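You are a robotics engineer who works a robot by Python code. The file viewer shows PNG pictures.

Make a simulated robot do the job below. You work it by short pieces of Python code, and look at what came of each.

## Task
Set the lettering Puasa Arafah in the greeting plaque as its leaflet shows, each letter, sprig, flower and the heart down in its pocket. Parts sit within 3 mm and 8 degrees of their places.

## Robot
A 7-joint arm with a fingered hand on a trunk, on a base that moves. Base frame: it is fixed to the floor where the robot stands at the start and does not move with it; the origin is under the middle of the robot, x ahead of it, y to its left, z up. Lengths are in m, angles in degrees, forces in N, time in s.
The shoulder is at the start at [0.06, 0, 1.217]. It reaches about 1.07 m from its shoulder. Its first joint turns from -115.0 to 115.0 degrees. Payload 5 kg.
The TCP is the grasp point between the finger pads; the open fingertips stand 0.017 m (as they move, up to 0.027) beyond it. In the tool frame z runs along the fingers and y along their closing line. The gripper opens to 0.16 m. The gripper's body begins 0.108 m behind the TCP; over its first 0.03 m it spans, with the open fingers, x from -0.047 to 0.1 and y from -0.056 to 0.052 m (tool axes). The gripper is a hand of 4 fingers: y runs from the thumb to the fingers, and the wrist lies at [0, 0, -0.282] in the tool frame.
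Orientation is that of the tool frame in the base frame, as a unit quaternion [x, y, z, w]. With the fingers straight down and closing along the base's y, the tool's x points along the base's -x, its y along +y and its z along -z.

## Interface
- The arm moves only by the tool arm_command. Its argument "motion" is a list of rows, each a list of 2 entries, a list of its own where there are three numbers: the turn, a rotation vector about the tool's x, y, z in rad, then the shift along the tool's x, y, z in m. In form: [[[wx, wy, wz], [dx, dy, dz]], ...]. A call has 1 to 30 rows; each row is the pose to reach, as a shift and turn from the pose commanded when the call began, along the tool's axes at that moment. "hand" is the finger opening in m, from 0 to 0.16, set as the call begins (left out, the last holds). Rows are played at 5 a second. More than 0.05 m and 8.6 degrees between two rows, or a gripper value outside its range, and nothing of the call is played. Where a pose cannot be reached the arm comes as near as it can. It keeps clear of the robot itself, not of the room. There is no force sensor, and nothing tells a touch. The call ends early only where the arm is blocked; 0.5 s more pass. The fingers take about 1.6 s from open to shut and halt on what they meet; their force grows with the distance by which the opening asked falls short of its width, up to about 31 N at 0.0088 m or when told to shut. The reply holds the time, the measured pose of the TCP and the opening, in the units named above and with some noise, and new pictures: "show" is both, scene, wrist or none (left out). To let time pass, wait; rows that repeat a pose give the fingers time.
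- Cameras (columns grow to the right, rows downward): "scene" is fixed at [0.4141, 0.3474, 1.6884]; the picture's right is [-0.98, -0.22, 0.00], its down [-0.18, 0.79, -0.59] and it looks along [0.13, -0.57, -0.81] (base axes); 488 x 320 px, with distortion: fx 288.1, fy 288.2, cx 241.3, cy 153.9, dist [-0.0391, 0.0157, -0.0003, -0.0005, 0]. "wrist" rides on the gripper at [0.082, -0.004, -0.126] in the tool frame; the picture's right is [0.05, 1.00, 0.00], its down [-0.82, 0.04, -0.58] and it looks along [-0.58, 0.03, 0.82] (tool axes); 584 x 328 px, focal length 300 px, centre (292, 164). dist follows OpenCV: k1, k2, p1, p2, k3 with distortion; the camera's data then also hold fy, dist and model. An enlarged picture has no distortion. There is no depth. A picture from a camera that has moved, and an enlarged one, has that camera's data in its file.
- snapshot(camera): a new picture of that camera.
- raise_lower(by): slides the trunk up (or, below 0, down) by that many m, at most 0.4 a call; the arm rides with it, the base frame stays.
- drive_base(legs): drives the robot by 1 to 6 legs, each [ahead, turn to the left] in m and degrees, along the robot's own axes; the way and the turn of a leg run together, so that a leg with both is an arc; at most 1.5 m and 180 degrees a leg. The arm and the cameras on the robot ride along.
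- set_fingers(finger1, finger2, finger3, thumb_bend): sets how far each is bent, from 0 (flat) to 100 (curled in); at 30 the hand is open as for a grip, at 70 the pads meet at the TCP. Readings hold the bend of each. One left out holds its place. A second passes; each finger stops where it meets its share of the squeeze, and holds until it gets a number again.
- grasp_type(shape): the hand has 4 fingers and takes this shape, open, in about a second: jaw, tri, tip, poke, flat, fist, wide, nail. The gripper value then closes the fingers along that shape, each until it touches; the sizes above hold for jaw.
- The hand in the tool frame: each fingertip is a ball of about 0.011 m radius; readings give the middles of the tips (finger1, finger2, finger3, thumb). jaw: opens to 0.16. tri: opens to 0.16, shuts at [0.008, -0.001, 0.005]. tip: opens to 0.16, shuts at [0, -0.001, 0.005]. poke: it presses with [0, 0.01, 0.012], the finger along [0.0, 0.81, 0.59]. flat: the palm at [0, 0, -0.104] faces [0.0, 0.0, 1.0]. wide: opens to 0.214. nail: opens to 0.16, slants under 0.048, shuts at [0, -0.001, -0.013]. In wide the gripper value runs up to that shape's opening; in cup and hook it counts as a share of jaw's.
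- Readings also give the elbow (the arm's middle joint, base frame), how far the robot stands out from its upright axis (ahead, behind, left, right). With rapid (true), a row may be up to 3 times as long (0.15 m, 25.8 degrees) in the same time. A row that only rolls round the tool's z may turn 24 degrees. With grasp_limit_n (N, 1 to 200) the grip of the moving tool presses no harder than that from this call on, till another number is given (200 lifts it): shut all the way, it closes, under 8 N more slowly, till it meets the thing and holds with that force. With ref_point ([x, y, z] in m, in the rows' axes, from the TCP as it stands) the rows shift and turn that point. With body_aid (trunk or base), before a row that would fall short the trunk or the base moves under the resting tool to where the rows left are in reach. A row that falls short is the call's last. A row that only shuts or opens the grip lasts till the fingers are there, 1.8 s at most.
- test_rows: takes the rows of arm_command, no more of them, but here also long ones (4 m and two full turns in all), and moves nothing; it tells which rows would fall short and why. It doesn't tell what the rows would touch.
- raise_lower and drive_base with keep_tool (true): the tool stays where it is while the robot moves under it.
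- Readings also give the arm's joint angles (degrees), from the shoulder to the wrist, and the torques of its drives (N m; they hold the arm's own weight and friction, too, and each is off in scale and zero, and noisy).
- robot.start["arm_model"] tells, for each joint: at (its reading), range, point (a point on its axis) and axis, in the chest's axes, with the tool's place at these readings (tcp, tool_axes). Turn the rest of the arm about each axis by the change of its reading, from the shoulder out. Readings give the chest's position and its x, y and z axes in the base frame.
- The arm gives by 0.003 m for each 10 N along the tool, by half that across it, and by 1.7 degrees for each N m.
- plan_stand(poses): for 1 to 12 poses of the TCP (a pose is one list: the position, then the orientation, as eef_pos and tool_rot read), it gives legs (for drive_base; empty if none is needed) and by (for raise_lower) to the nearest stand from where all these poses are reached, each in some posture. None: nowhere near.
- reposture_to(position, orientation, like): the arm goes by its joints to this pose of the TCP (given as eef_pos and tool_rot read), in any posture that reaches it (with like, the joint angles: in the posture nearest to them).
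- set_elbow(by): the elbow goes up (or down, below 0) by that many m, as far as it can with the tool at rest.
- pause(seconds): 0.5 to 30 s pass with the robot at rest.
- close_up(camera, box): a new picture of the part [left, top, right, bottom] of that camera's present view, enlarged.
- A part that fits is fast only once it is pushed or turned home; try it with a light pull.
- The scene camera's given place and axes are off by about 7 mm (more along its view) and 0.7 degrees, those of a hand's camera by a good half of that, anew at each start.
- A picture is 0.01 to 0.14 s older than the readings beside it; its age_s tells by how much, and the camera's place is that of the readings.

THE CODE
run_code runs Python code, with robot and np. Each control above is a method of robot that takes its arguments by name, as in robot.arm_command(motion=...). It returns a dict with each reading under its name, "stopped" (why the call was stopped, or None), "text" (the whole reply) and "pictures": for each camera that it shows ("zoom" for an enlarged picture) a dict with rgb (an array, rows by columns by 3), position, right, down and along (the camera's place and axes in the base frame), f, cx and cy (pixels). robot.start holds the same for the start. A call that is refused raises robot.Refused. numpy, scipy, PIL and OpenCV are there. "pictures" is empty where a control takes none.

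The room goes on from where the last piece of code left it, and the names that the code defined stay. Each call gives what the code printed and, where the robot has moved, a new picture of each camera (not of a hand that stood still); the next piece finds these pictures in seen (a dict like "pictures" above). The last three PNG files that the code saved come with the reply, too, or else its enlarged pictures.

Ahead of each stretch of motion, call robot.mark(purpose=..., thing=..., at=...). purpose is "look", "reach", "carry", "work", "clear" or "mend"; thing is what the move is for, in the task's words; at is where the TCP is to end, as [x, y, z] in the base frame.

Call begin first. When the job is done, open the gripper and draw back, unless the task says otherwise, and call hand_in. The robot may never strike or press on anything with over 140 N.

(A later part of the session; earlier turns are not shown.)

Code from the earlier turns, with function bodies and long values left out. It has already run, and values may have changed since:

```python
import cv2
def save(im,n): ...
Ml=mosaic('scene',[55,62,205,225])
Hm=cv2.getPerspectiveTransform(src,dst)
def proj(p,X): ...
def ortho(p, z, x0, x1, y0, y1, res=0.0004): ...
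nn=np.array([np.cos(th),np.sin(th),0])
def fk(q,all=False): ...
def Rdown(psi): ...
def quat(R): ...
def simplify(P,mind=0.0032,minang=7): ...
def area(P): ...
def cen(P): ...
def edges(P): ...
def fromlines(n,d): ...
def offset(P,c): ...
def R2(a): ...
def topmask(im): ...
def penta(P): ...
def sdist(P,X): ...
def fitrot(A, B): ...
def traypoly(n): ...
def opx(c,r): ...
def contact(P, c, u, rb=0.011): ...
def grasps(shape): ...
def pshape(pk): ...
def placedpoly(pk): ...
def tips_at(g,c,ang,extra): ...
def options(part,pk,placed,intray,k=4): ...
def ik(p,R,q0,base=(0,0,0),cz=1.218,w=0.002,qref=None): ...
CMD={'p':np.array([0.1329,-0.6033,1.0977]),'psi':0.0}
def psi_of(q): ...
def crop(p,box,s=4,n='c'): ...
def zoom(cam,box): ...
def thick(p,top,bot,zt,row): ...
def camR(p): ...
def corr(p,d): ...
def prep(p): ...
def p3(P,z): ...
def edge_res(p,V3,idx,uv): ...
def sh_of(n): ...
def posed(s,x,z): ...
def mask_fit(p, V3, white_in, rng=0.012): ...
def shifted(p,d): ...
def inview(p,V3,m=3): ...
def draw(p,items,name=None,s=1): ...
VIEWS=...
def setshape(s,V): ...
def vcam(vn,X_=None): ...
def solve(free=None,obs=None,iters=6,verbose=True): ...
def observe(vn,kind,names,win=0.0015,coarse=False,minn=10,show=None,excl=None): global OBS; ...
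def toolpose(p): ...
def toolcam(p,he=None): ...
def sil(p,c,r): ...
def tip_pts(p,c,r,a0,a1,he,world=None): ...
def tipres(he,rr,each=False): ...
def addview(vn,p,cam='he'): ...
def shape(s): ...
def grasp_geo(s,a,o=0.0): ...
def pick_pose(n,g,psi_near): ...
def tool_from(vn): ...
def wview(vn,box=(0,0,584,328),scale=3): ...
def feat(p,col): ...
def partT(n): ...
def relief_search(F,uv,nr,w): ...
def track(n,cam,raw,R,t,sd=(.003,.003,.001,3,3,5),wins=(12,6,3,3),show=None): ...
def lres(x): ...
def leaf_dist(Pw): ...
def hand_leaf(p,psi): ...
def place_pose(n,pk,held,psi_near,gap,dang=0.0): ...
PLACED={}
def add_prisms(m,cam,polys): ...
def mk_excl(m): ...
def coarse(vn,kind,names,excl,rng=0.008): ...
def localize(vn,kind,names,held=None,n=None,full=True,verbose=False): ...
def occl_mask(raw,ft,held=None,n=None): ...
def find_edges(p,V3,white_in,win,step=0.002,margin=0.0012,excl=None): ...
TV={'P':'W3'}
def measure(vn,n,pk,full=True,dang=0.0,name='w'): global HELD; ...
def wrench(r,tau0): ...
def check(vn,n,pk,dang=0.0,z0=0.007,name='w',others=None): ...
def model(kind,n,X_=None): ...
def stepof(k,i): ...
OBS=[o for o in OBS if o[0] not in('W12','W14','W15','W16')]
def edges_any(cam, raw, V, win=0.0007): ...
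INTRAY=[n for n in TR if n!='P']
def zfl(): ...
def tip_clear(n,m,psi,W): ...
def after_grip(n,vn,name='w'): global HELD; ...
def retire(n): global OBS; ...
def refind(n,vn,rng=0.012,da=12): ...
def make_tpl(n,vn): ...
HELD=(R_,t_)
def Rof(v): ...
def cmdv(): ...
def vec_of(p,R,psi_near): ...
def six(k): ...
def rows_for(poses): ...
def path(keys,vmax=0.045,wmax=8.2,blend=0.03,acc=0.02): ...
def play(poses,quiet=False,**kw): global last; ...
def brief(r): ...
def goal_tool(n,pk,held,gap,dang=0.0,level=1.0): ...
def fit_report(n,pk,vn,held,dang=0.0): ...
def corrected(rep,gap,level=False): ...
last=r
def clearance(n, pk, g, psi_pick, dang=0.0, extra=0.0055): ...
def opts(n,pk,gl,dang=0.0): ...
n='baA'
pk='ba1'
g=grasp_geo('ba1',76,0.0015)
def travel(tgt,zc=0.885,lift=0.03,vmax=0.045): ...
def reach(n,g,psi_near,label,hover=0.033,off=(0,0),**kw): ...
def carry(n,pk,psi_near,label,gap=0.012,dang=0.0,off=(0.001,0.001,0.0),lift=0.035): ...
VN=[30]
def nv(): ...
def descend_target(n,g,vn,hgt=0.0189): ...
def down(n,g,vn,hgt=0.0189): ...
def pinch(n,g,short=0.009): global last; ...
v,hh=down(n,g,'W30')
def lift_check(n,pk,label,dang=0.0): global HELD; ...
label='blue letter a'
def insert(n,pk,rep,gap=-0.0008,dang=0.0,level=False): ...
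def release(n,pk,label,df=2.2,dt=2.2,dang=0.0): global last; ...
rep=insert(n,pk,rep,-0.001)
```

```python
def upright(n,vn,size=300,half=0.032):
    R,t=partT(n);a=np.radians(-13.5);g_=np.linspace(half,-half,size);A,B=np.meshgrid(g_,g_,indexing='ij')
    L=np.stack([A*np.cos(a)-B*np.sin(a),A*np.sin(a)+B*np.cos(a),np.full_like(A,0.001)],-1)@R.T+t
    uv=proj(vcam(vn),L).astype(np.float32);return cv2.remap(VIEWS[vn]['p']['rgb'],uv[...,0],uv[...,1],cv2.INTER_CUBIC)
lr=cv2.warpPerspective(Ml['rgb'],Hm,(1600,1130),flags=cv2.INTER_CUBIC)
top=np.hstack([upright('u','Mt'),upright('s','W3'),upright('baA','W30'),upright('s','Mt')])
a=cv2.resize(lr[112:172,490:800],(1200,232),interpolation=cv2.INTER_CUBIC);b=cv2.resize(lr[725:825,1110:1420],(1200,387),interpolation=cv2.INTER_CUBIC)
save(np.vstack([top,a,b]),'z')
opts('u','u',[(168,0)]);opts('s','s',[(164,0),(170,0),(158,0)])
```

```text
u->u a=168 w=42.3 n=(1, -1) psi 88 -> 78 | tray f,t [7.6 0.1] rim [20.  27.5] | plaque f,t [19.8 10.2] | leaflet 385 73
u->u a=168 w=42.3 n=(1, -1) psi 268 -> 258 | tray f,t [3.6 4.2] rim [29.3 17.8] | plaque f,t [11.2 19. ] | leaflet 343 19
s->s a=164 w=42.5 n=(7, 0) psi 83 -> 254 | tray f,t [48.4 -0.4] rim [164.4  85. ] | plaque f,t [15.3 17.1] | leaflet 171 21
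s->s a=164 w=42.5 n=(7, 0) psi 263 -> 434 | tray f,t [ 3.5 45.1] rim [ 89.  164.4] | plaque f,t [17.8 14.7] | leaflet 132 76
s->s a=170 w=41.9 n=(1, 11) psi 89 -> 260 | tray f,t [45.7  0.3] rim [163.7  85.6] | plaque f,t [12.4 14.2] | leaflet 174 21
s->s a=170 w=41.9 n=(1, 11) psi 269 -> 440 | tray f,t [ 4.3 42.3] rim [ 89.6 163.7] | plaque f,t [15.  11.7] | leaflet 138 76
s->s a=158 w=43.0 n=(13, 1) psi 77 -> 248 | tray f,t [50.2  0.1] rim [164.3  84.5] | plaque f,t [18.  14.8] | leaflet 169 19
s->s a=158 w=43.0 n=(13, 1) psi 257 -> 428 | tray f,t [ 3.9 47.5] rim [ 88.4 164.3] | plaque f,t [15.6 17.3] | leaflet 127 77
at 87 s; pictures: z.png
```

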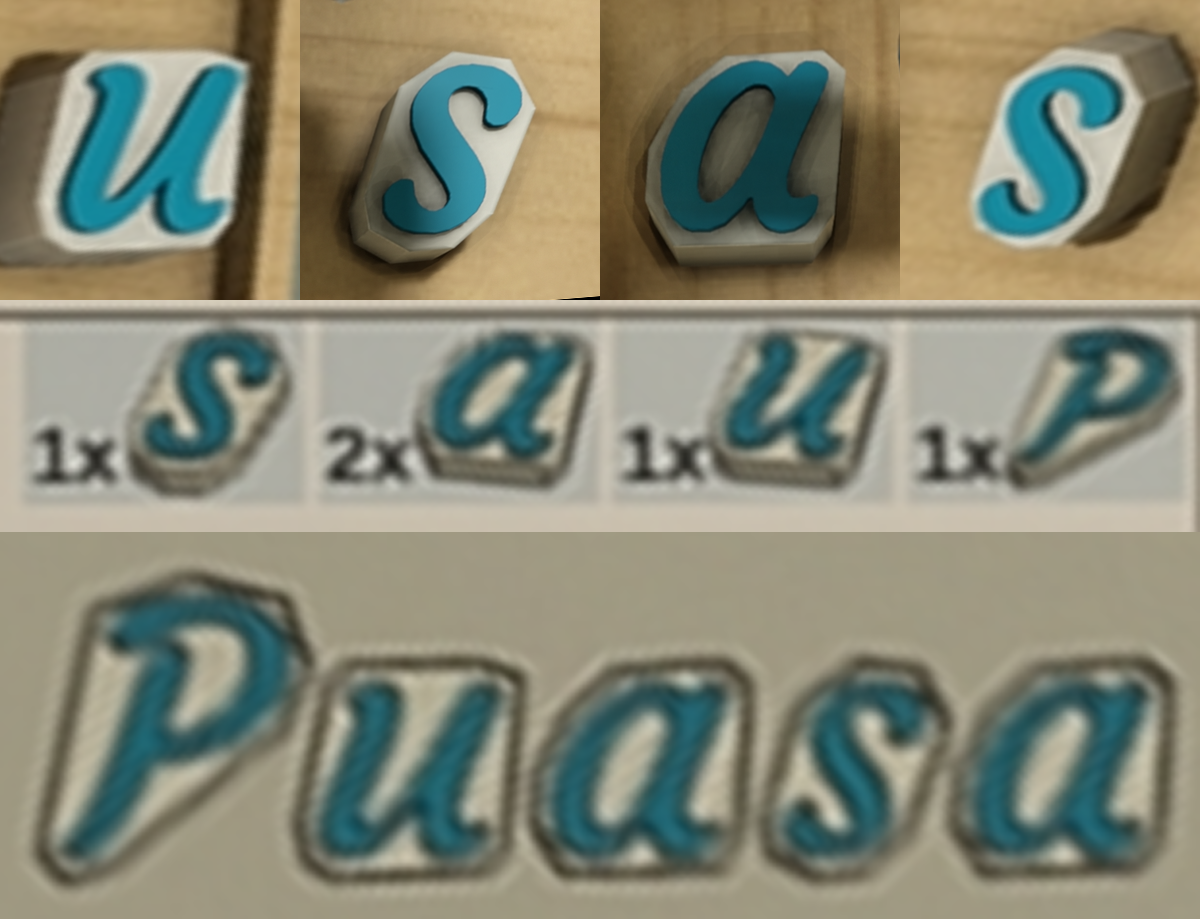

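```python
def travel(tgt,zc=0.885,lift=0.03,vmax=0.045):
    p0=cmdv();d=tgt-p0;need=min(0.016,hand_leaf(p0[:3],p0[3])-0.001,hand_leaf(tgt[:3],tgt[3])-0.001);best=None
    for fr in(0.52,0.35,0.7):
        for bow in np.arange(0,0.2,0.015):
            k1=p0.copy();k1[2]+=lift;k2=p0+d*0.15;k2[2]=zc;k3=p0+d*0.88;k3[2]=max(zc-0.005,tgt[2]);km=p0+d*0.52;km[2]=zc
            k2[3:]=p0[3:]+d[3:]*0.15*fr/0.52;km[3:]=p0[3:]+d[3:]*fr;k3[3:]=p0[3:]+d[3:]*(1-0.07*(1-fr)/0.48)
            km[:3]-=nn*bow;k2[:3]-=nn*bow*0.5;k3[:3]-=nn*bow*0.5
            pth=path([k1,k2,km,k3,tgt],blend=0.06,vmax=vmax)
            full=np.vstack([p0,pth]);dense=np.concatenate([np.linspace(full[i],full[i+1],3,endpoint=False) for i in range(len(pth))])
            lf=min(hand_leaf(q[:3],q[3]) for q in dense)
            if lf>=need:
                c=len(pth)+bow*20+abs(fr-0.52)
                if best is None or c<best[0]:best=(c,pth,bow,lf)
                break
    _,pth,bow,lf=best
    tr=robot.test_rows(motion=rows_for(pth[:30]))['text'].split('\n')[0]
    print('to',np.round(tgt,4),len(pth),'rows, bow %.2f, leaflet %.1f mm,'%(bow,lf*1e3),tr)
    assert lf>0.004 and tr.startswith('every')
    return pth
def approach(n,g,psi,label,extra=0.011):
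    reach(n,g,psi,label,hand=float(g['w']+extra));v=nv();it=localize(v,'part',INTRAY);TV[n]=v;print('tpl',make_tpl(n,v))
    draw(VIEWS[v]['p'],it,'hov');print(last['fingertips'][1],last['fingertips'][3],[(o[2],len(o[3])) for o in OBS if o[0]==v and o[2]==n]);return v
n='u';pk='u';label='letter u';g=grasp_geo('u',168,0)
v=approach(n,g,268,label,extra=0.009)
```

```text
to [  0.6343  -0.7785   0.8623 267.8647   0.       0.    ] 19 rows, bow 0.00, leaflet 24.0 mm, every row is in reach
t 91.7 stop None err [ 0.5  0.8 -0.9] psi 268.2 bend [1.0, 57.0, 1.0, 57.0] q [ 41  67  28  64 -49  66 -38] tau2 -27.02
W37 coarse [-0.8 -0.8] 0.38 n 242 mad 0.31 v [ 0.   0.2 -1.5] [0.12 0.15 0.08]
tpl 290
[0.0009, 0.0356, 0.0075] [0.0001, -0.0381, 0.0043] [('u', 70)]
at 92 s; pictures: scene, wrist, hov.png
```

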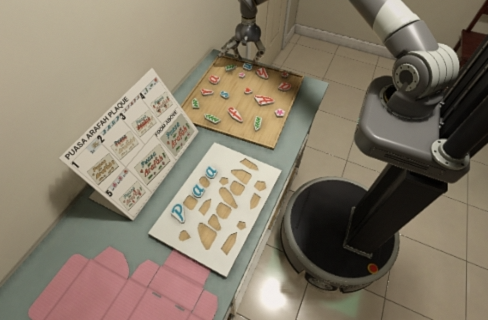

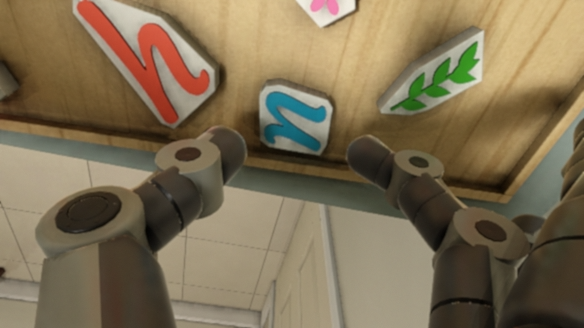

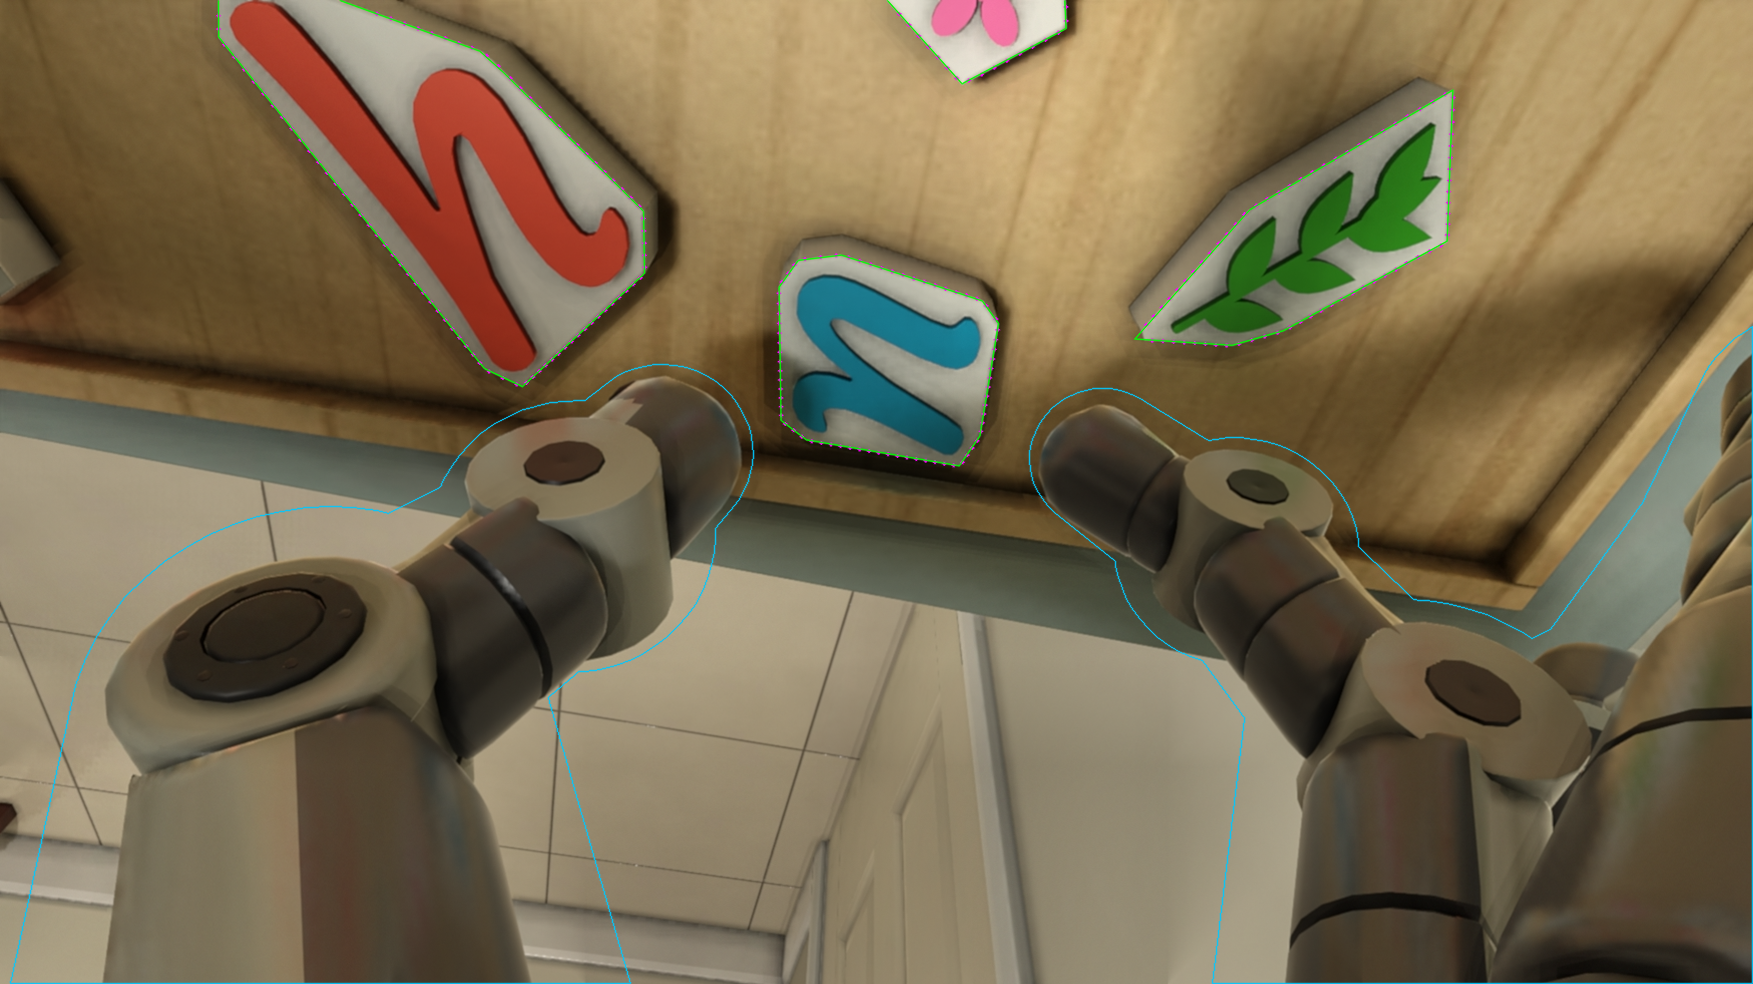

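```python
def grip_ok(g):
    f=last['fingertips'];c=(f[1][1]-f[3][1]-g['w'])*1e3;return 17<c<22.5 and HELD[1][2]<0.0079
def take(n,g,v,hgt=0.0187):
    v,hh=down(n,g,v,hgt)
    if not 0.0180<hh<0.0198:
        t_=cmdv()+[0,0,hgt-hh,0,0,0];play([t_,t_])
    v=pinch(n,g);return grip_ok(g)
def bring(n,pk,psi,label,dang=0.0):
    carry(n,pk,psi,label,dang=dang);v=nv();return measure(v,n,pk,dang=dang)
if take(n,g,v): rep=bring(n,pk,258,label)
```

```text
shift [ -0.9  -0.6 -33.5] -0.23 nearest sB 3.4 mm, rim 16.6 mm
t 93.0 stop None err [ 1.4  1.1 -1.8] psi 267.6 bend [1.0, 57.0, 1.0, 57.0] q [ 40  70  27  62 -49  63 -37] tau2 -27.45
W38 coarse [-0.2 -0.2] 0.39 n 234 mad 0.48 v [-0.2  0.2 -0.2] [ 0.17  0.11 -0.05]
tool-floor 18.2 aim in tool [-0.4 -0.4] tips [0.0009, 0.0356, 0.0075] [0.0001, -0.0381, 0.0043]
t 94.3 stop None err [ 1.8 -0.4 -0.2] psi 267.6 bend [1.0, 60.0, 0.0, 62.0] q [ 40  70  27  62 -49  63 -36] tau2 -26.52
N 61.7 [0.0004, 0.0309, 0.0074] [0.0006, -0.0306, 0.0057] centres-w 19.2
W39 coarse [-0.2 -0.8] 0.37 n 178 mad 0.53 v [-0.3 -0.2 -1.7] [0.2  0.11 0.01]
moved d [0.72 0.23 0.57] mm rot [ 0.35 -0.13 -0.09]  n 287/290 mad 0.14 sd [0.02 0.1  0.15 0.18 0.2  0.11] | tool-floor 19.0 in tool [-0.1  0.4  6.5]
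to [  0.6698  -0.0367   0.8465 257.4594   0.       0.    ] 20 rows, bow 0.03, leaflet 20.6 mm, every row is in reach
t 98.8 stop None err [-0.2 -0.5  0.4] psi 257.7 bend [1.0, 60.0, 0.0, 61.0] q [-22  64  28  74 -49  58  44] tau2 -25.91
W40 coarse [-0.8  1. ] 0.38 n 351 mad 0.20 v [ 0.6 -0.4  1.2] [-0.3   0.01 -0.  ]
held d [ 0.1   0.81 -0.22] mm rot [ 1.49 -0.28 -0.07]  n 287/290 mad 0.19 sd [0.1  0.02 0.15 0.21 0.18 0.11] [0.  1.2 6.3]
u: off [ 2.28 -1.62] mm, turn 0.31, gap 11.14..12.08, margin -2.29, tilt [1.2 0. ] | tips above [11.1 13.3] | tool-cmd [ 0.67 -2.37 -0.6 ] 0.22
at 99 s; pictures: scene, wrist, w.png
```

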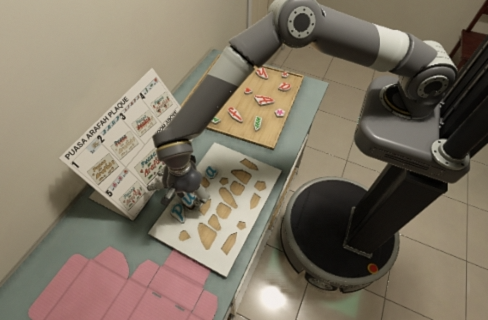

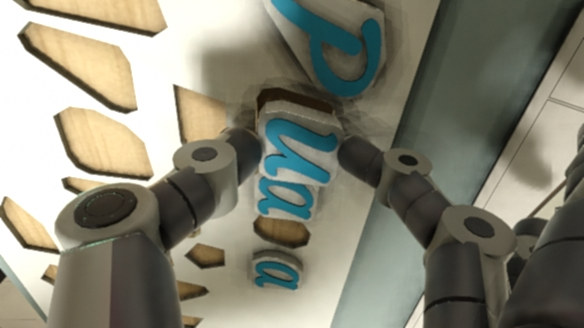

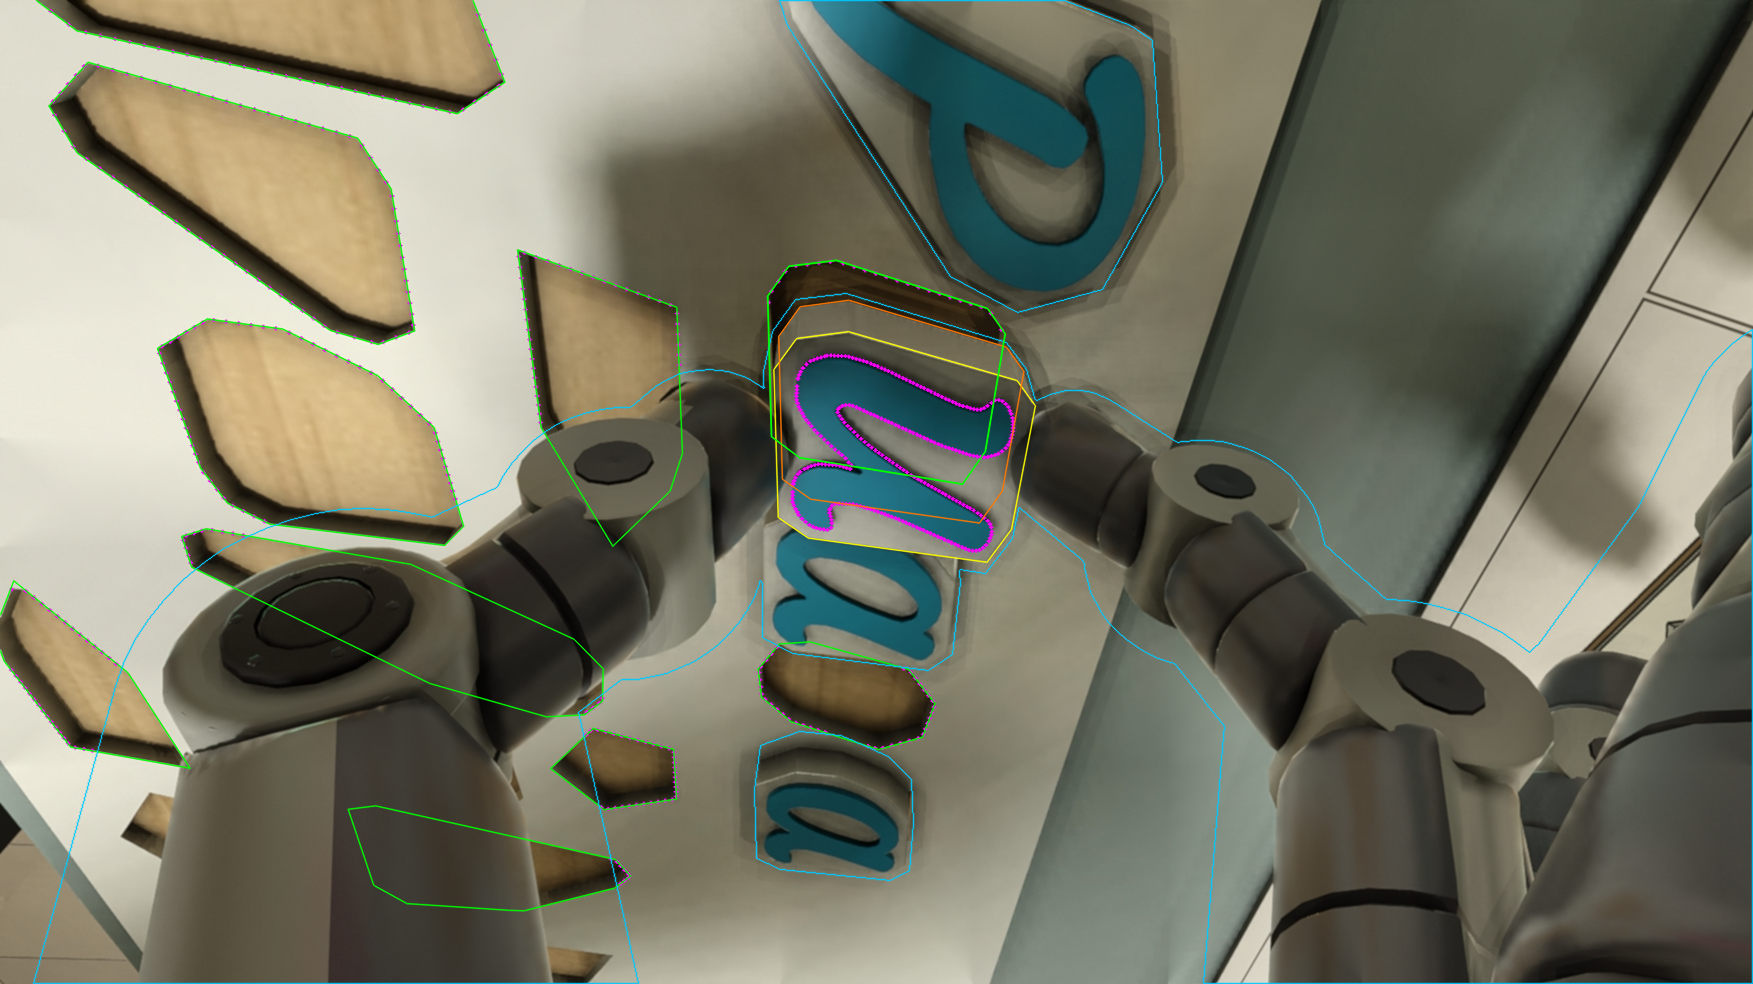

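```python
def seat(n,pk,rep,label,dang=0.0,df=2.2,dt=2.2):
    lev=np.degrees(np.linalg.norm(rep['Rw'][:2,2]))>0.9
    gap=max(-0.0012,rep['gap']-rep['tips']-(0.0006 if lev else 0)-0.0002)
    rep=insert(n,pk,rep,gap,dang,lev)
    if rep['marg']>-0.00045 and rep['gap']<0.0012: return release(n,pk,label,df,dt,dang),rep
    print('not released');return False,rep
ok,rep=seat(n,pk,rep,label)
```

```text
t 99.7 stop None err [ 0.8  0.9 -1.1] psi 257.2 bend [1.0, 60.0, 0.0, 61.0] q [-23  65  27  74 -50  56  47] tau2 -25.69
W41 coarse [-0.8  1. ] 0.37 n 288 mad 0.17 v [ 1.4 -0.1 -0.2] [-0.24  0.    0.04]
held d [-0.01  0.03 -0.02] mm rot [ 0.11 -0.    0.02]  n 287/290 mad 0.20 sd [0.1  0.02 0.16 0.21 0.18 0.11] [0.  1.3 6.2]
u: off [0.25 0.56] mm, turn -0.31, gap -0.64..-0.22, margin -0.13, tilt [ 0.4 -0.2] | tips above [-0.6  0.8] | tool-cmd [ 1.02 -1.87 -0.8 ] -0.08
t 100.6 stop None err [ 0.9  1.  -1.2] psi 257.2 bend [1.0, 57.0, 0.0, 58.0] q [-23  65  27  74 -50  56  47] tau2 -25.01
[0.0004, 0.0309, 0.0074] [0.0003, -0.0304, 0.0031] -> [-0.0002, 0.0365, 0.007] [-0.0003, -0.0355, 0.0041]
W42 coarse [-0.8  1. ] 0.35 n 291 mad 0.18 v [ 1.4 -0.  -0.3] [-0.22  0.    0.02]
check u top above plaque 8.4..8.6 mm off [-0.27  0.68] d [-0.27  0.68  1.49] mm rot [ 0.15  0.06 -0.15]  n 287/290 mad 0.13 sd [0.02 0.1  0.15 0.19 0.21 0.11]
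DOWN
at 101 s; pictures: scene, wrist, w.png
```

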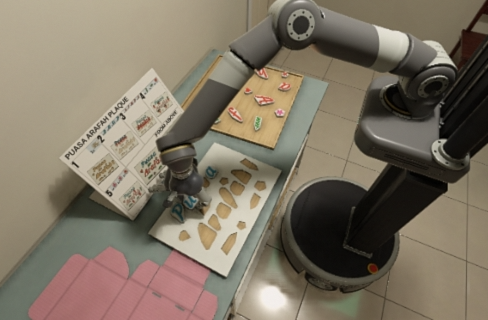

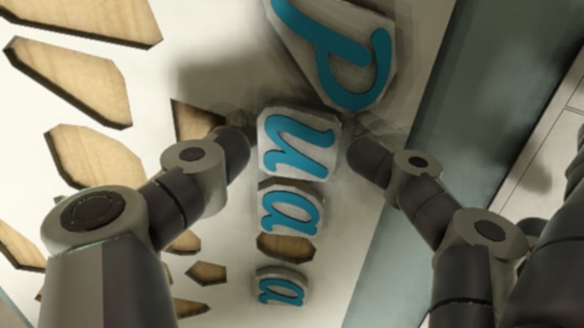

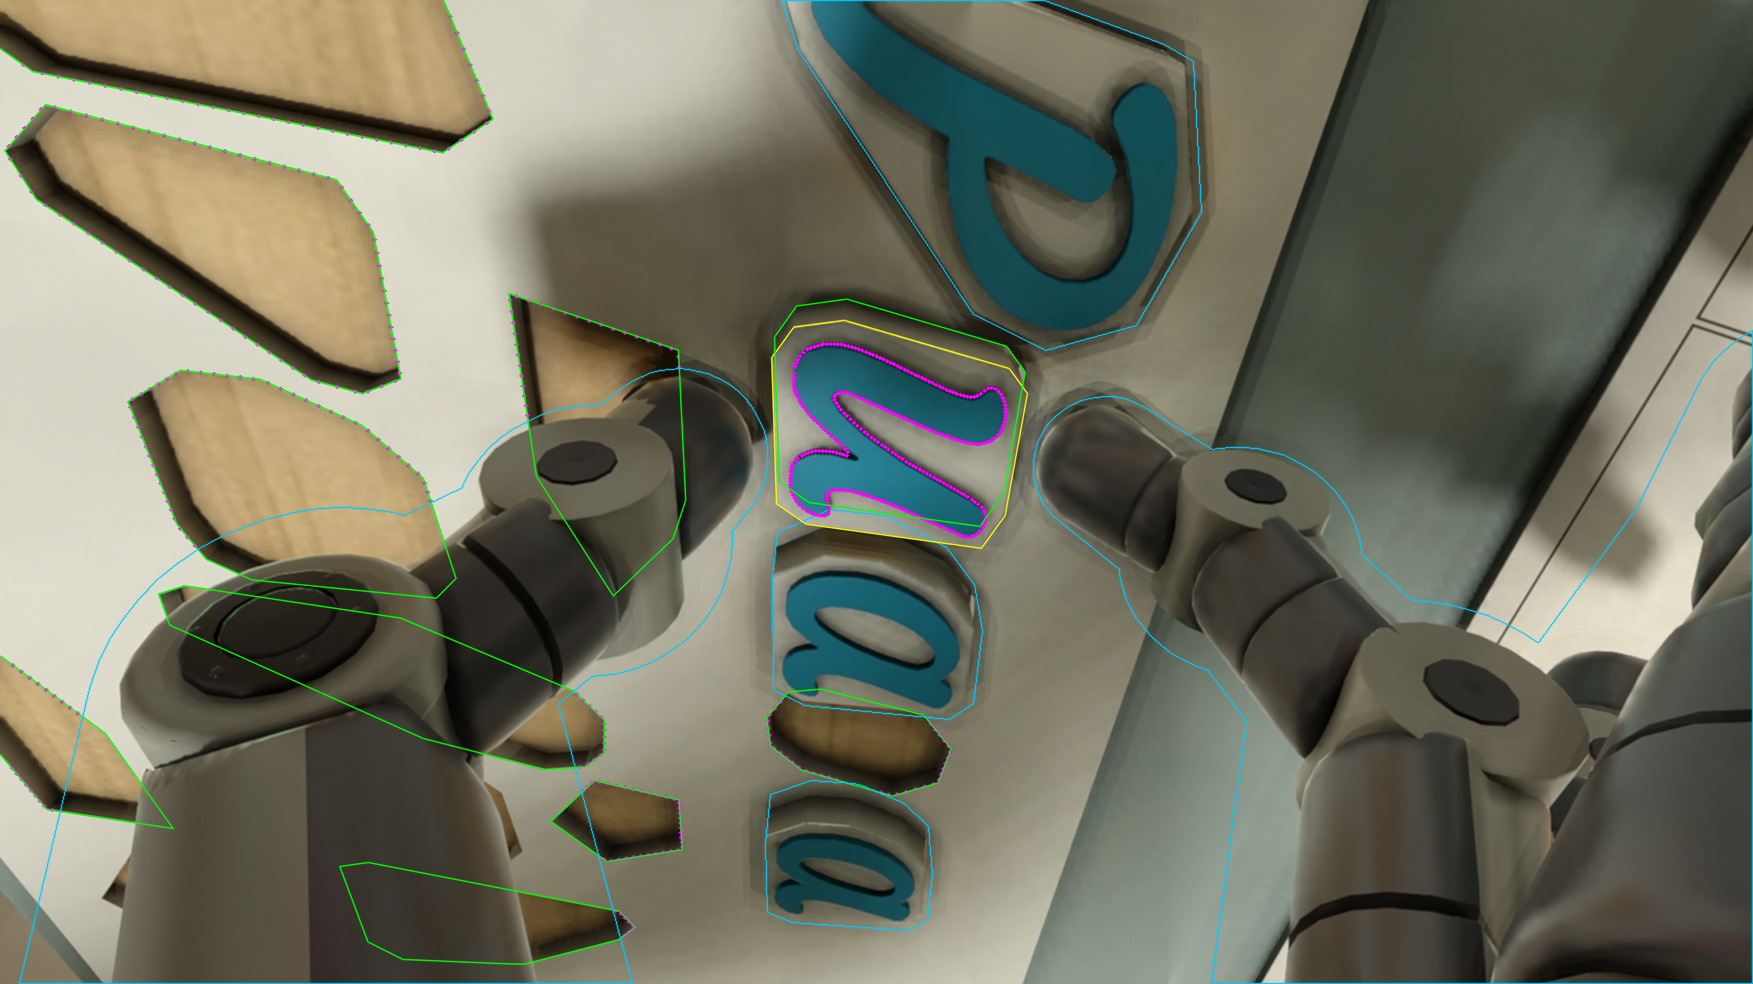

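```python
def best_grasp(s,a0,da=8,omax=0.003,pr=3):
    out=[]
    for a in np.arange(a0-da,a0+da+1,2):
        os_=np.arange(-omax-0.001,omax+0.0011,0.001);ns=[grasp_geo(s,a,o)['n'] for o in os_]
        for i in range(1,len(os_)-1):
            w=max(max(abs(x) for x in ns[j]) for j in(i-1,i,i+1));out.append((w+abs(os_[i])*1200+0.3*max(abs(x) for x in ns[i]),a,round(os_[i],4),ns[i],w))
    out.sort(key=lambda t:t[0]);print(s,[(int(o[1]),float(o[2]),o[3],o[4]) for o in out[:pr]]);return grasp_geo(s,out[0][1],out[0][2])
n='s';pk='s';label='letter s';g=best_grasp('s',164);clearance(n,pk,g,pick_pose(n,g,263)[1])
v=approach(n,g,263,label,extra=0.009)
if take(n,g,v): rep=bring(n,pk,434,label)
```

```text
s [(166, 0.001, (5, -1), 6), (164, 0.0, (7, 0), 7), (168, 0.001, (3, 3), 7)]
s->s a=166 w=42.3 n=(5, -1) psi 265 -> 436 | tray f,t [ 3.9 44.8] rim [ 89.2 164.3] | plaque f,t [16.  14.6] | leaflet 133 75
to [  0.6908  -0.5625   0.8623 265.4321   0.       0.    ] 15 rows, bow 0.07, leaflet 21.0 mm, every row is in reach
t 104.2 stop None err [ 2.7  1.  -1.8] psi 265.5 bend [1.0, 57.0, 1.0, 57.0] q [ 27  61  30  79 -50  57  -8] tau2 -25.32
W43 coarse [ 1.  -0.2] 0.31 n 329 mad 0.35 v [-1.4  0.4 -1.1] [ 0.17  0.1  -0.04]
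tpl 220
[0.0004, 0.0356, 0.0061] [-0.0005, -0.0378, 0.0037] [('s', 56)]
shift [ -1.8  -0.3 -32.4] -0.03 nearest r 3.8 mm, rim 88.2 mm
t 105.5 stop None err [1.3 0.7 0.1] psi 265.5 bend [1.0, 57.0, 1.0, 57.0] q [ 26  64  28  79 -50  54  -7] tau2 -25.09
W44 coarse [0.4 1. ] 0.25 n 191 mad 0.47 v [-1.1  0.9 -1. ] [0.06 0.12 0.04]
tool-floor 19.8 aim in tool [0.3 0.4] tips [0.0004, 0.0356, 0.0061] [-0.0005, -0.0378, 0.0037]
t 106.8 stop None err [1.8 1.3 0.4] psi 265.5 bend [1.0, 60.0, 0.0, 62.0] q [ 26  64  28  79 -50  54  -7] tau2 -24.47
N 61.7 [-0.0002, 0.0304, 0.0068] [-0.0011, -0.0304, 0.0042] centres-w 18.5
W45 coarse [-0.2 -0.2] 0.32 n 160 mad 0.49 v [-0.1  0.1 -0.8] [0.15 0.09 0.03]
moved d [-0.06  0.31  0.49] mm rot [ 0.12  0.24 -0.13]  n 220/220 mad 0.20 sd [0.02 0.15 0.24 0.32 0.27 0.18] | tool-floor 20.4 in tool [-0.5  0.7  7.9]
at 107 s; pictures: scene, wrist, hov.png, w.png
```

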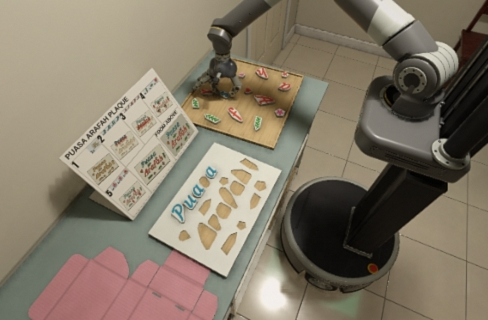

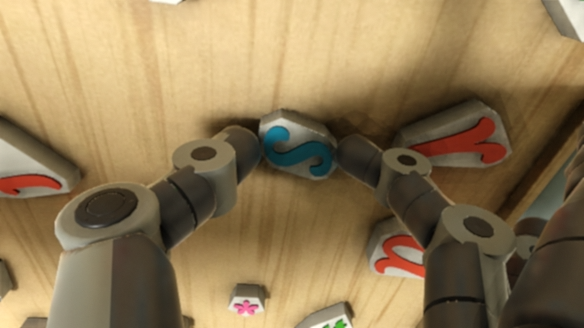

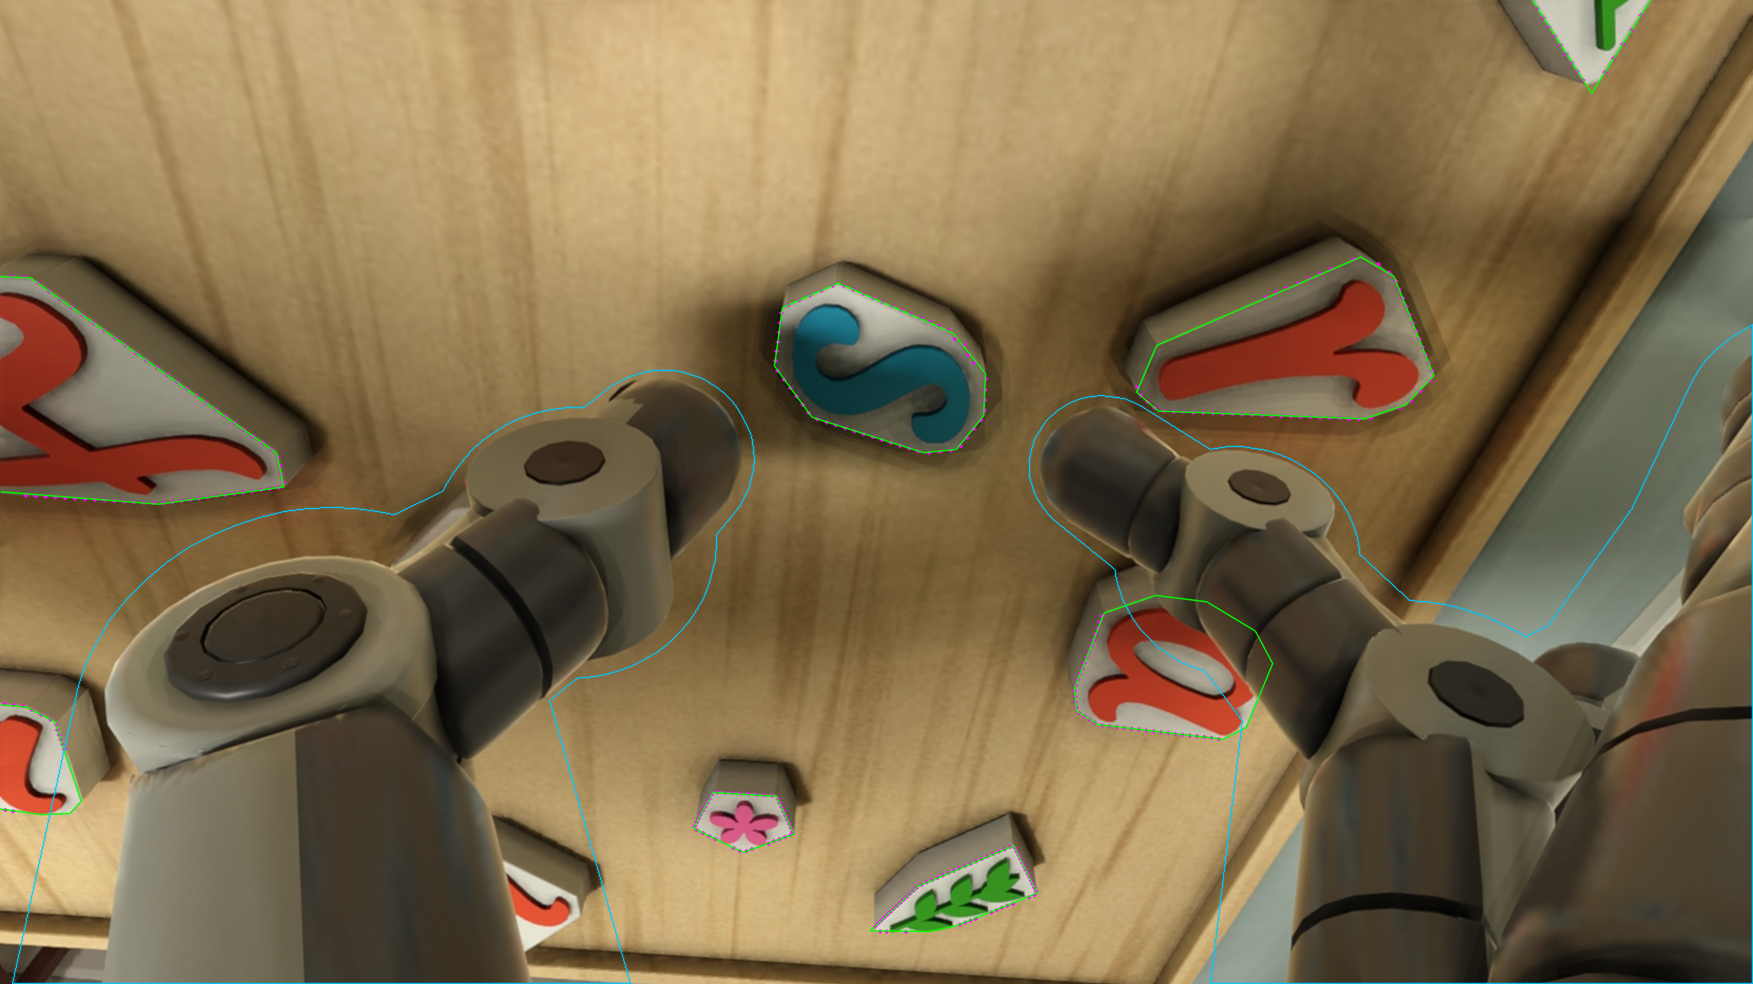

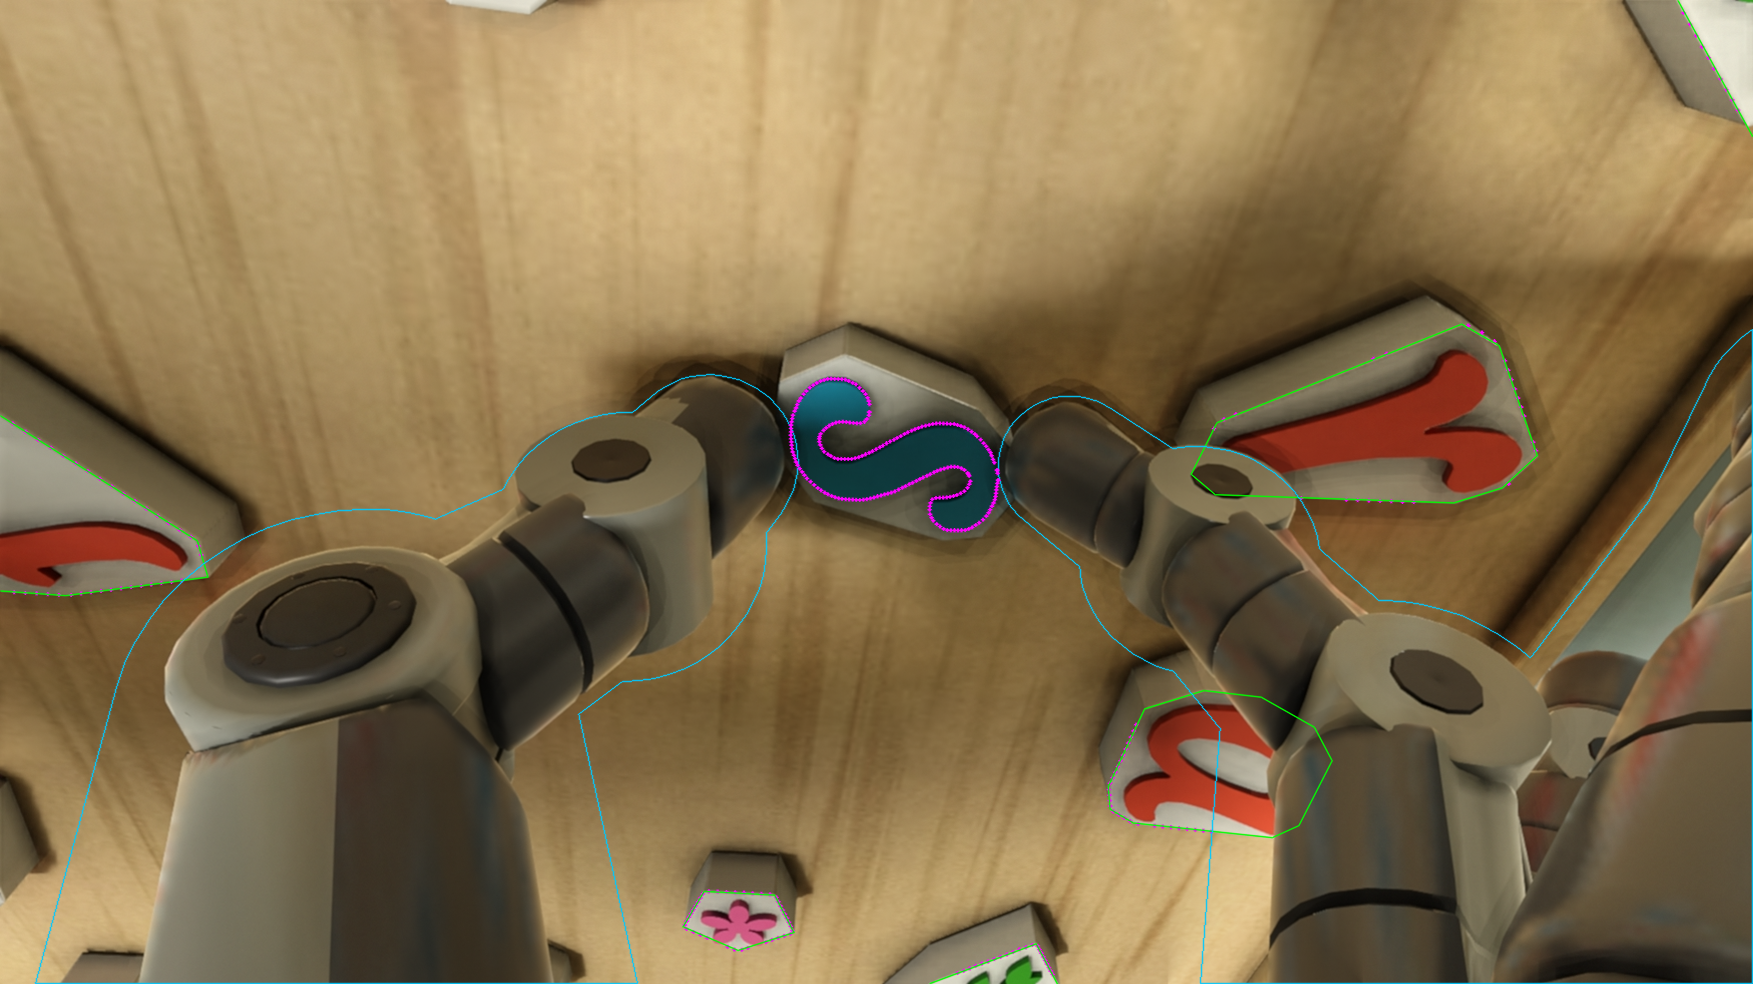

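```python
if lift_check(n,pk,label) and HELD[1][2]<0.0092: rep=bring(n,pk,434,label)
```

```text
t 107.9 stop None err [1.  1.  0.1] psi 265.5 bend [1.0, 61.0, 0.0, 61.0] q [ 26  62  28  79 -50  55  -8] tau2 -24.46
[-0.0003, 0.0279, 0.0061] [-0.0003, -0.0297, 0.0037]
lifted d [-0.04 -0.16 11.76] mm rot [0.17 0.29 1.29]  n 206/220 mad 0.13 sd [0.16 0.02 0.26 0.33 0.36 0.18] [-0.5  0.5 19.7]
at 108 s; pictures: scene, wrist, w.png
```

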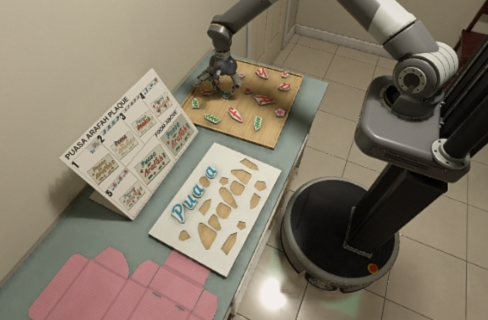

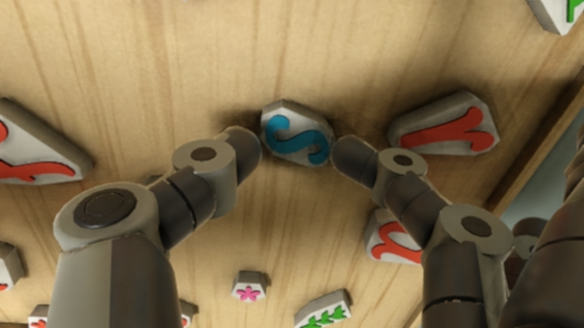

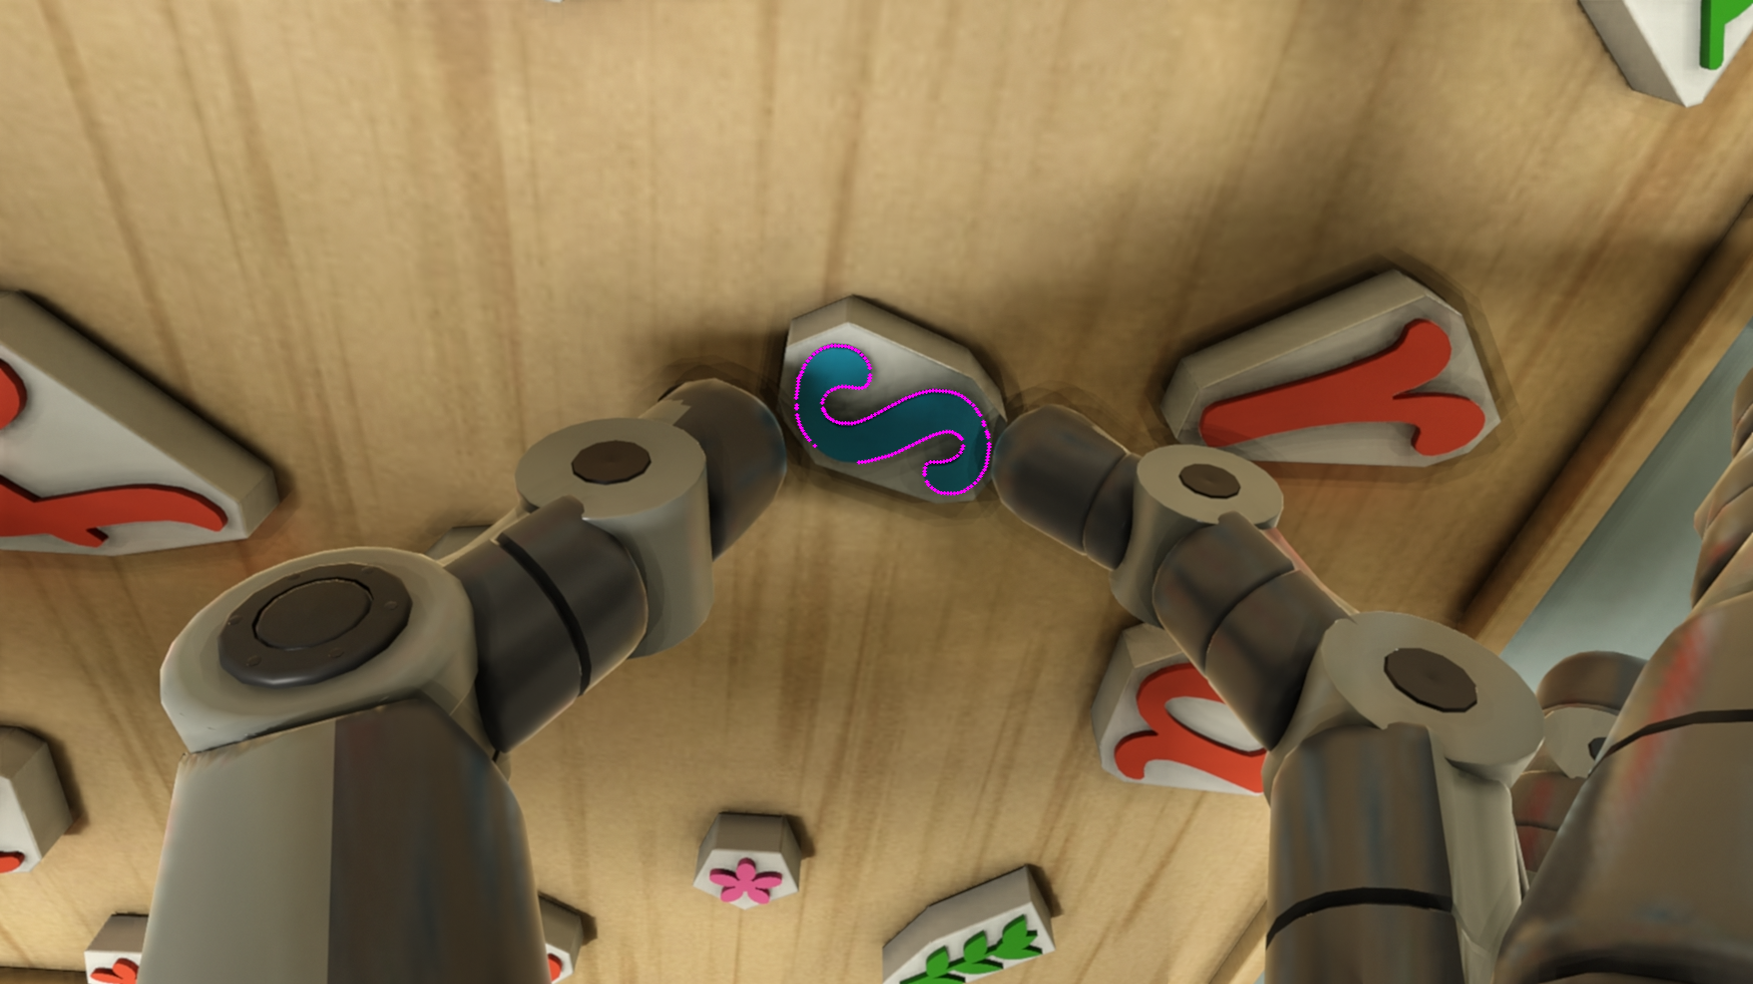

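```python
def regrip_prep(n,g,label,extra=0.009):
    global last
    v='W%d'%VN[0];old=retire(n)
    if not isinstance(TV[n],tuple):TV[n]=(TV[n],old)
    localize(v,'part',[k for k in INTRAY if k!=n],full=False);refind(n,v)
    robot.mark(purpose='mend',thing=label,at=[*pick_pose(n,g,0)[0],zfl()+0.0183])
    N=float(70-(g['w']+extra)/0.004);r=robot.set_fingers(finger2=N,thumb_bend=N);last=r;return v
def down(n,g,vn,hgt=0.0183):
    t_=descend_target(n,g,vn,hgt);k=t_.copy();k[2]=min(k[2]+0.016,CMD['p'][2]-0.002)
    play(path([k,t_],vmax=0.014,acc=0.007,blend=0.01),grasp_limit_n=8)
    v=nv();localize(v,'part',INTRAY,full=False);tp,_,Rt=tool_from(v);m,psi=pick_pose(n,g,CMD['psi'])
    print('tool-floor %.1f'%((tp[2]-zfl())*1e3),'aim in tool',np.round(Rt.T[:2]@(np.r_[m,tp[2]]-tp)*1e3,1),'tips',last['fingertips'][1],last['fingertips'][3]);return v,tp[2]-zfl()
def grip_ok(g):
    f=last['fingertips'];c=(f[1][1]-f[3][1]-g['w'])*1e3;return 17<c<22.0 and HELD[1][2]<0.0072
def take(n,g,v,hgt=0.0183):
    v,hh=down(n,g,v,hgt)
    for i in range(2):
        if 0.0175<hh<0.0189:break
        t_=cmdv()+[0,0,hgt-hh,0,0,0];play([t_,t_]);v=nv();localize(v,'part',INTRAY,full=False);hh=tool_from(v)[0][2]-zfl();print('tool-floor %.1f'%(hh*1e3))
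    v=pinch(n,g,0.010);return grip_ok(g)
v=regrip_prep(n,g,label)
print(take(n,g,v))
```

```text
W46 coarse [-0.2 -0.2] 0.3 n 238 mad 0.42 v [-0.2 -0.4 -1.2] [ 0.03  0.1  -0.01]
refind 0.98 d [0.17 0.   0.08] mm rot [-0.03 -0.    0.86]  n 220/220 mad 0.13 sd [0.02 0.05 0.09 0.09 0.09 0.11] [-0.0006  0.     -1.1376]
shift [  0.2   0.1 -14.2] -1.15 nearest r 4.3 mm, rim 88.7 mm
t 109.9 stop None err [ 1.1  0.8 -0.2] psi 264.5 bend [1.0, 57.0, 0.0, 57.0] q [ 26  64  28  79 -50  54  -6] tau2 -24.4
W47 coarse [ 1.  -0.2] 0.31 n 199 mad 0.51 v [-0.9  0.1 -0.1] [0.12 0.01 0.02]
tool-floor 18.3 aim in tool [ 0.4 -0.3] tips [0.0003, 0.0366, 0.0061] [0.0002, -0.0386, 0.0037]
t 111.1 stop None err [ 1.   0.8 -0. ] psi 264.5 bend [1.0, 59.0, 0.0, 61.0] q [ 26  64  28  79 -50  54  -6] tau2 -24.99
N 61.9 [0.0, 0.032, 0.0069] [0.0002, -0.0312, 0.0033] centres-w 20.9
W48 coarse [ 1.  -0.2] 0.31 n 155 mad 0.54 v [-0.9  0.1  0.1] [ 0.11 -0.01  0.02]
moved d [1.39 0.2  0.76] mm rot [ 0.03  1.25 -0.49]  n 220/220 mad 0.20 sd [0.02 0.16 0.24 0.32 0.26 0.18] | tool-floor 18.5 in tool [-0.3  1.5  5.7]
True
at 111 s; pictures: scene, wrist, w.png
```

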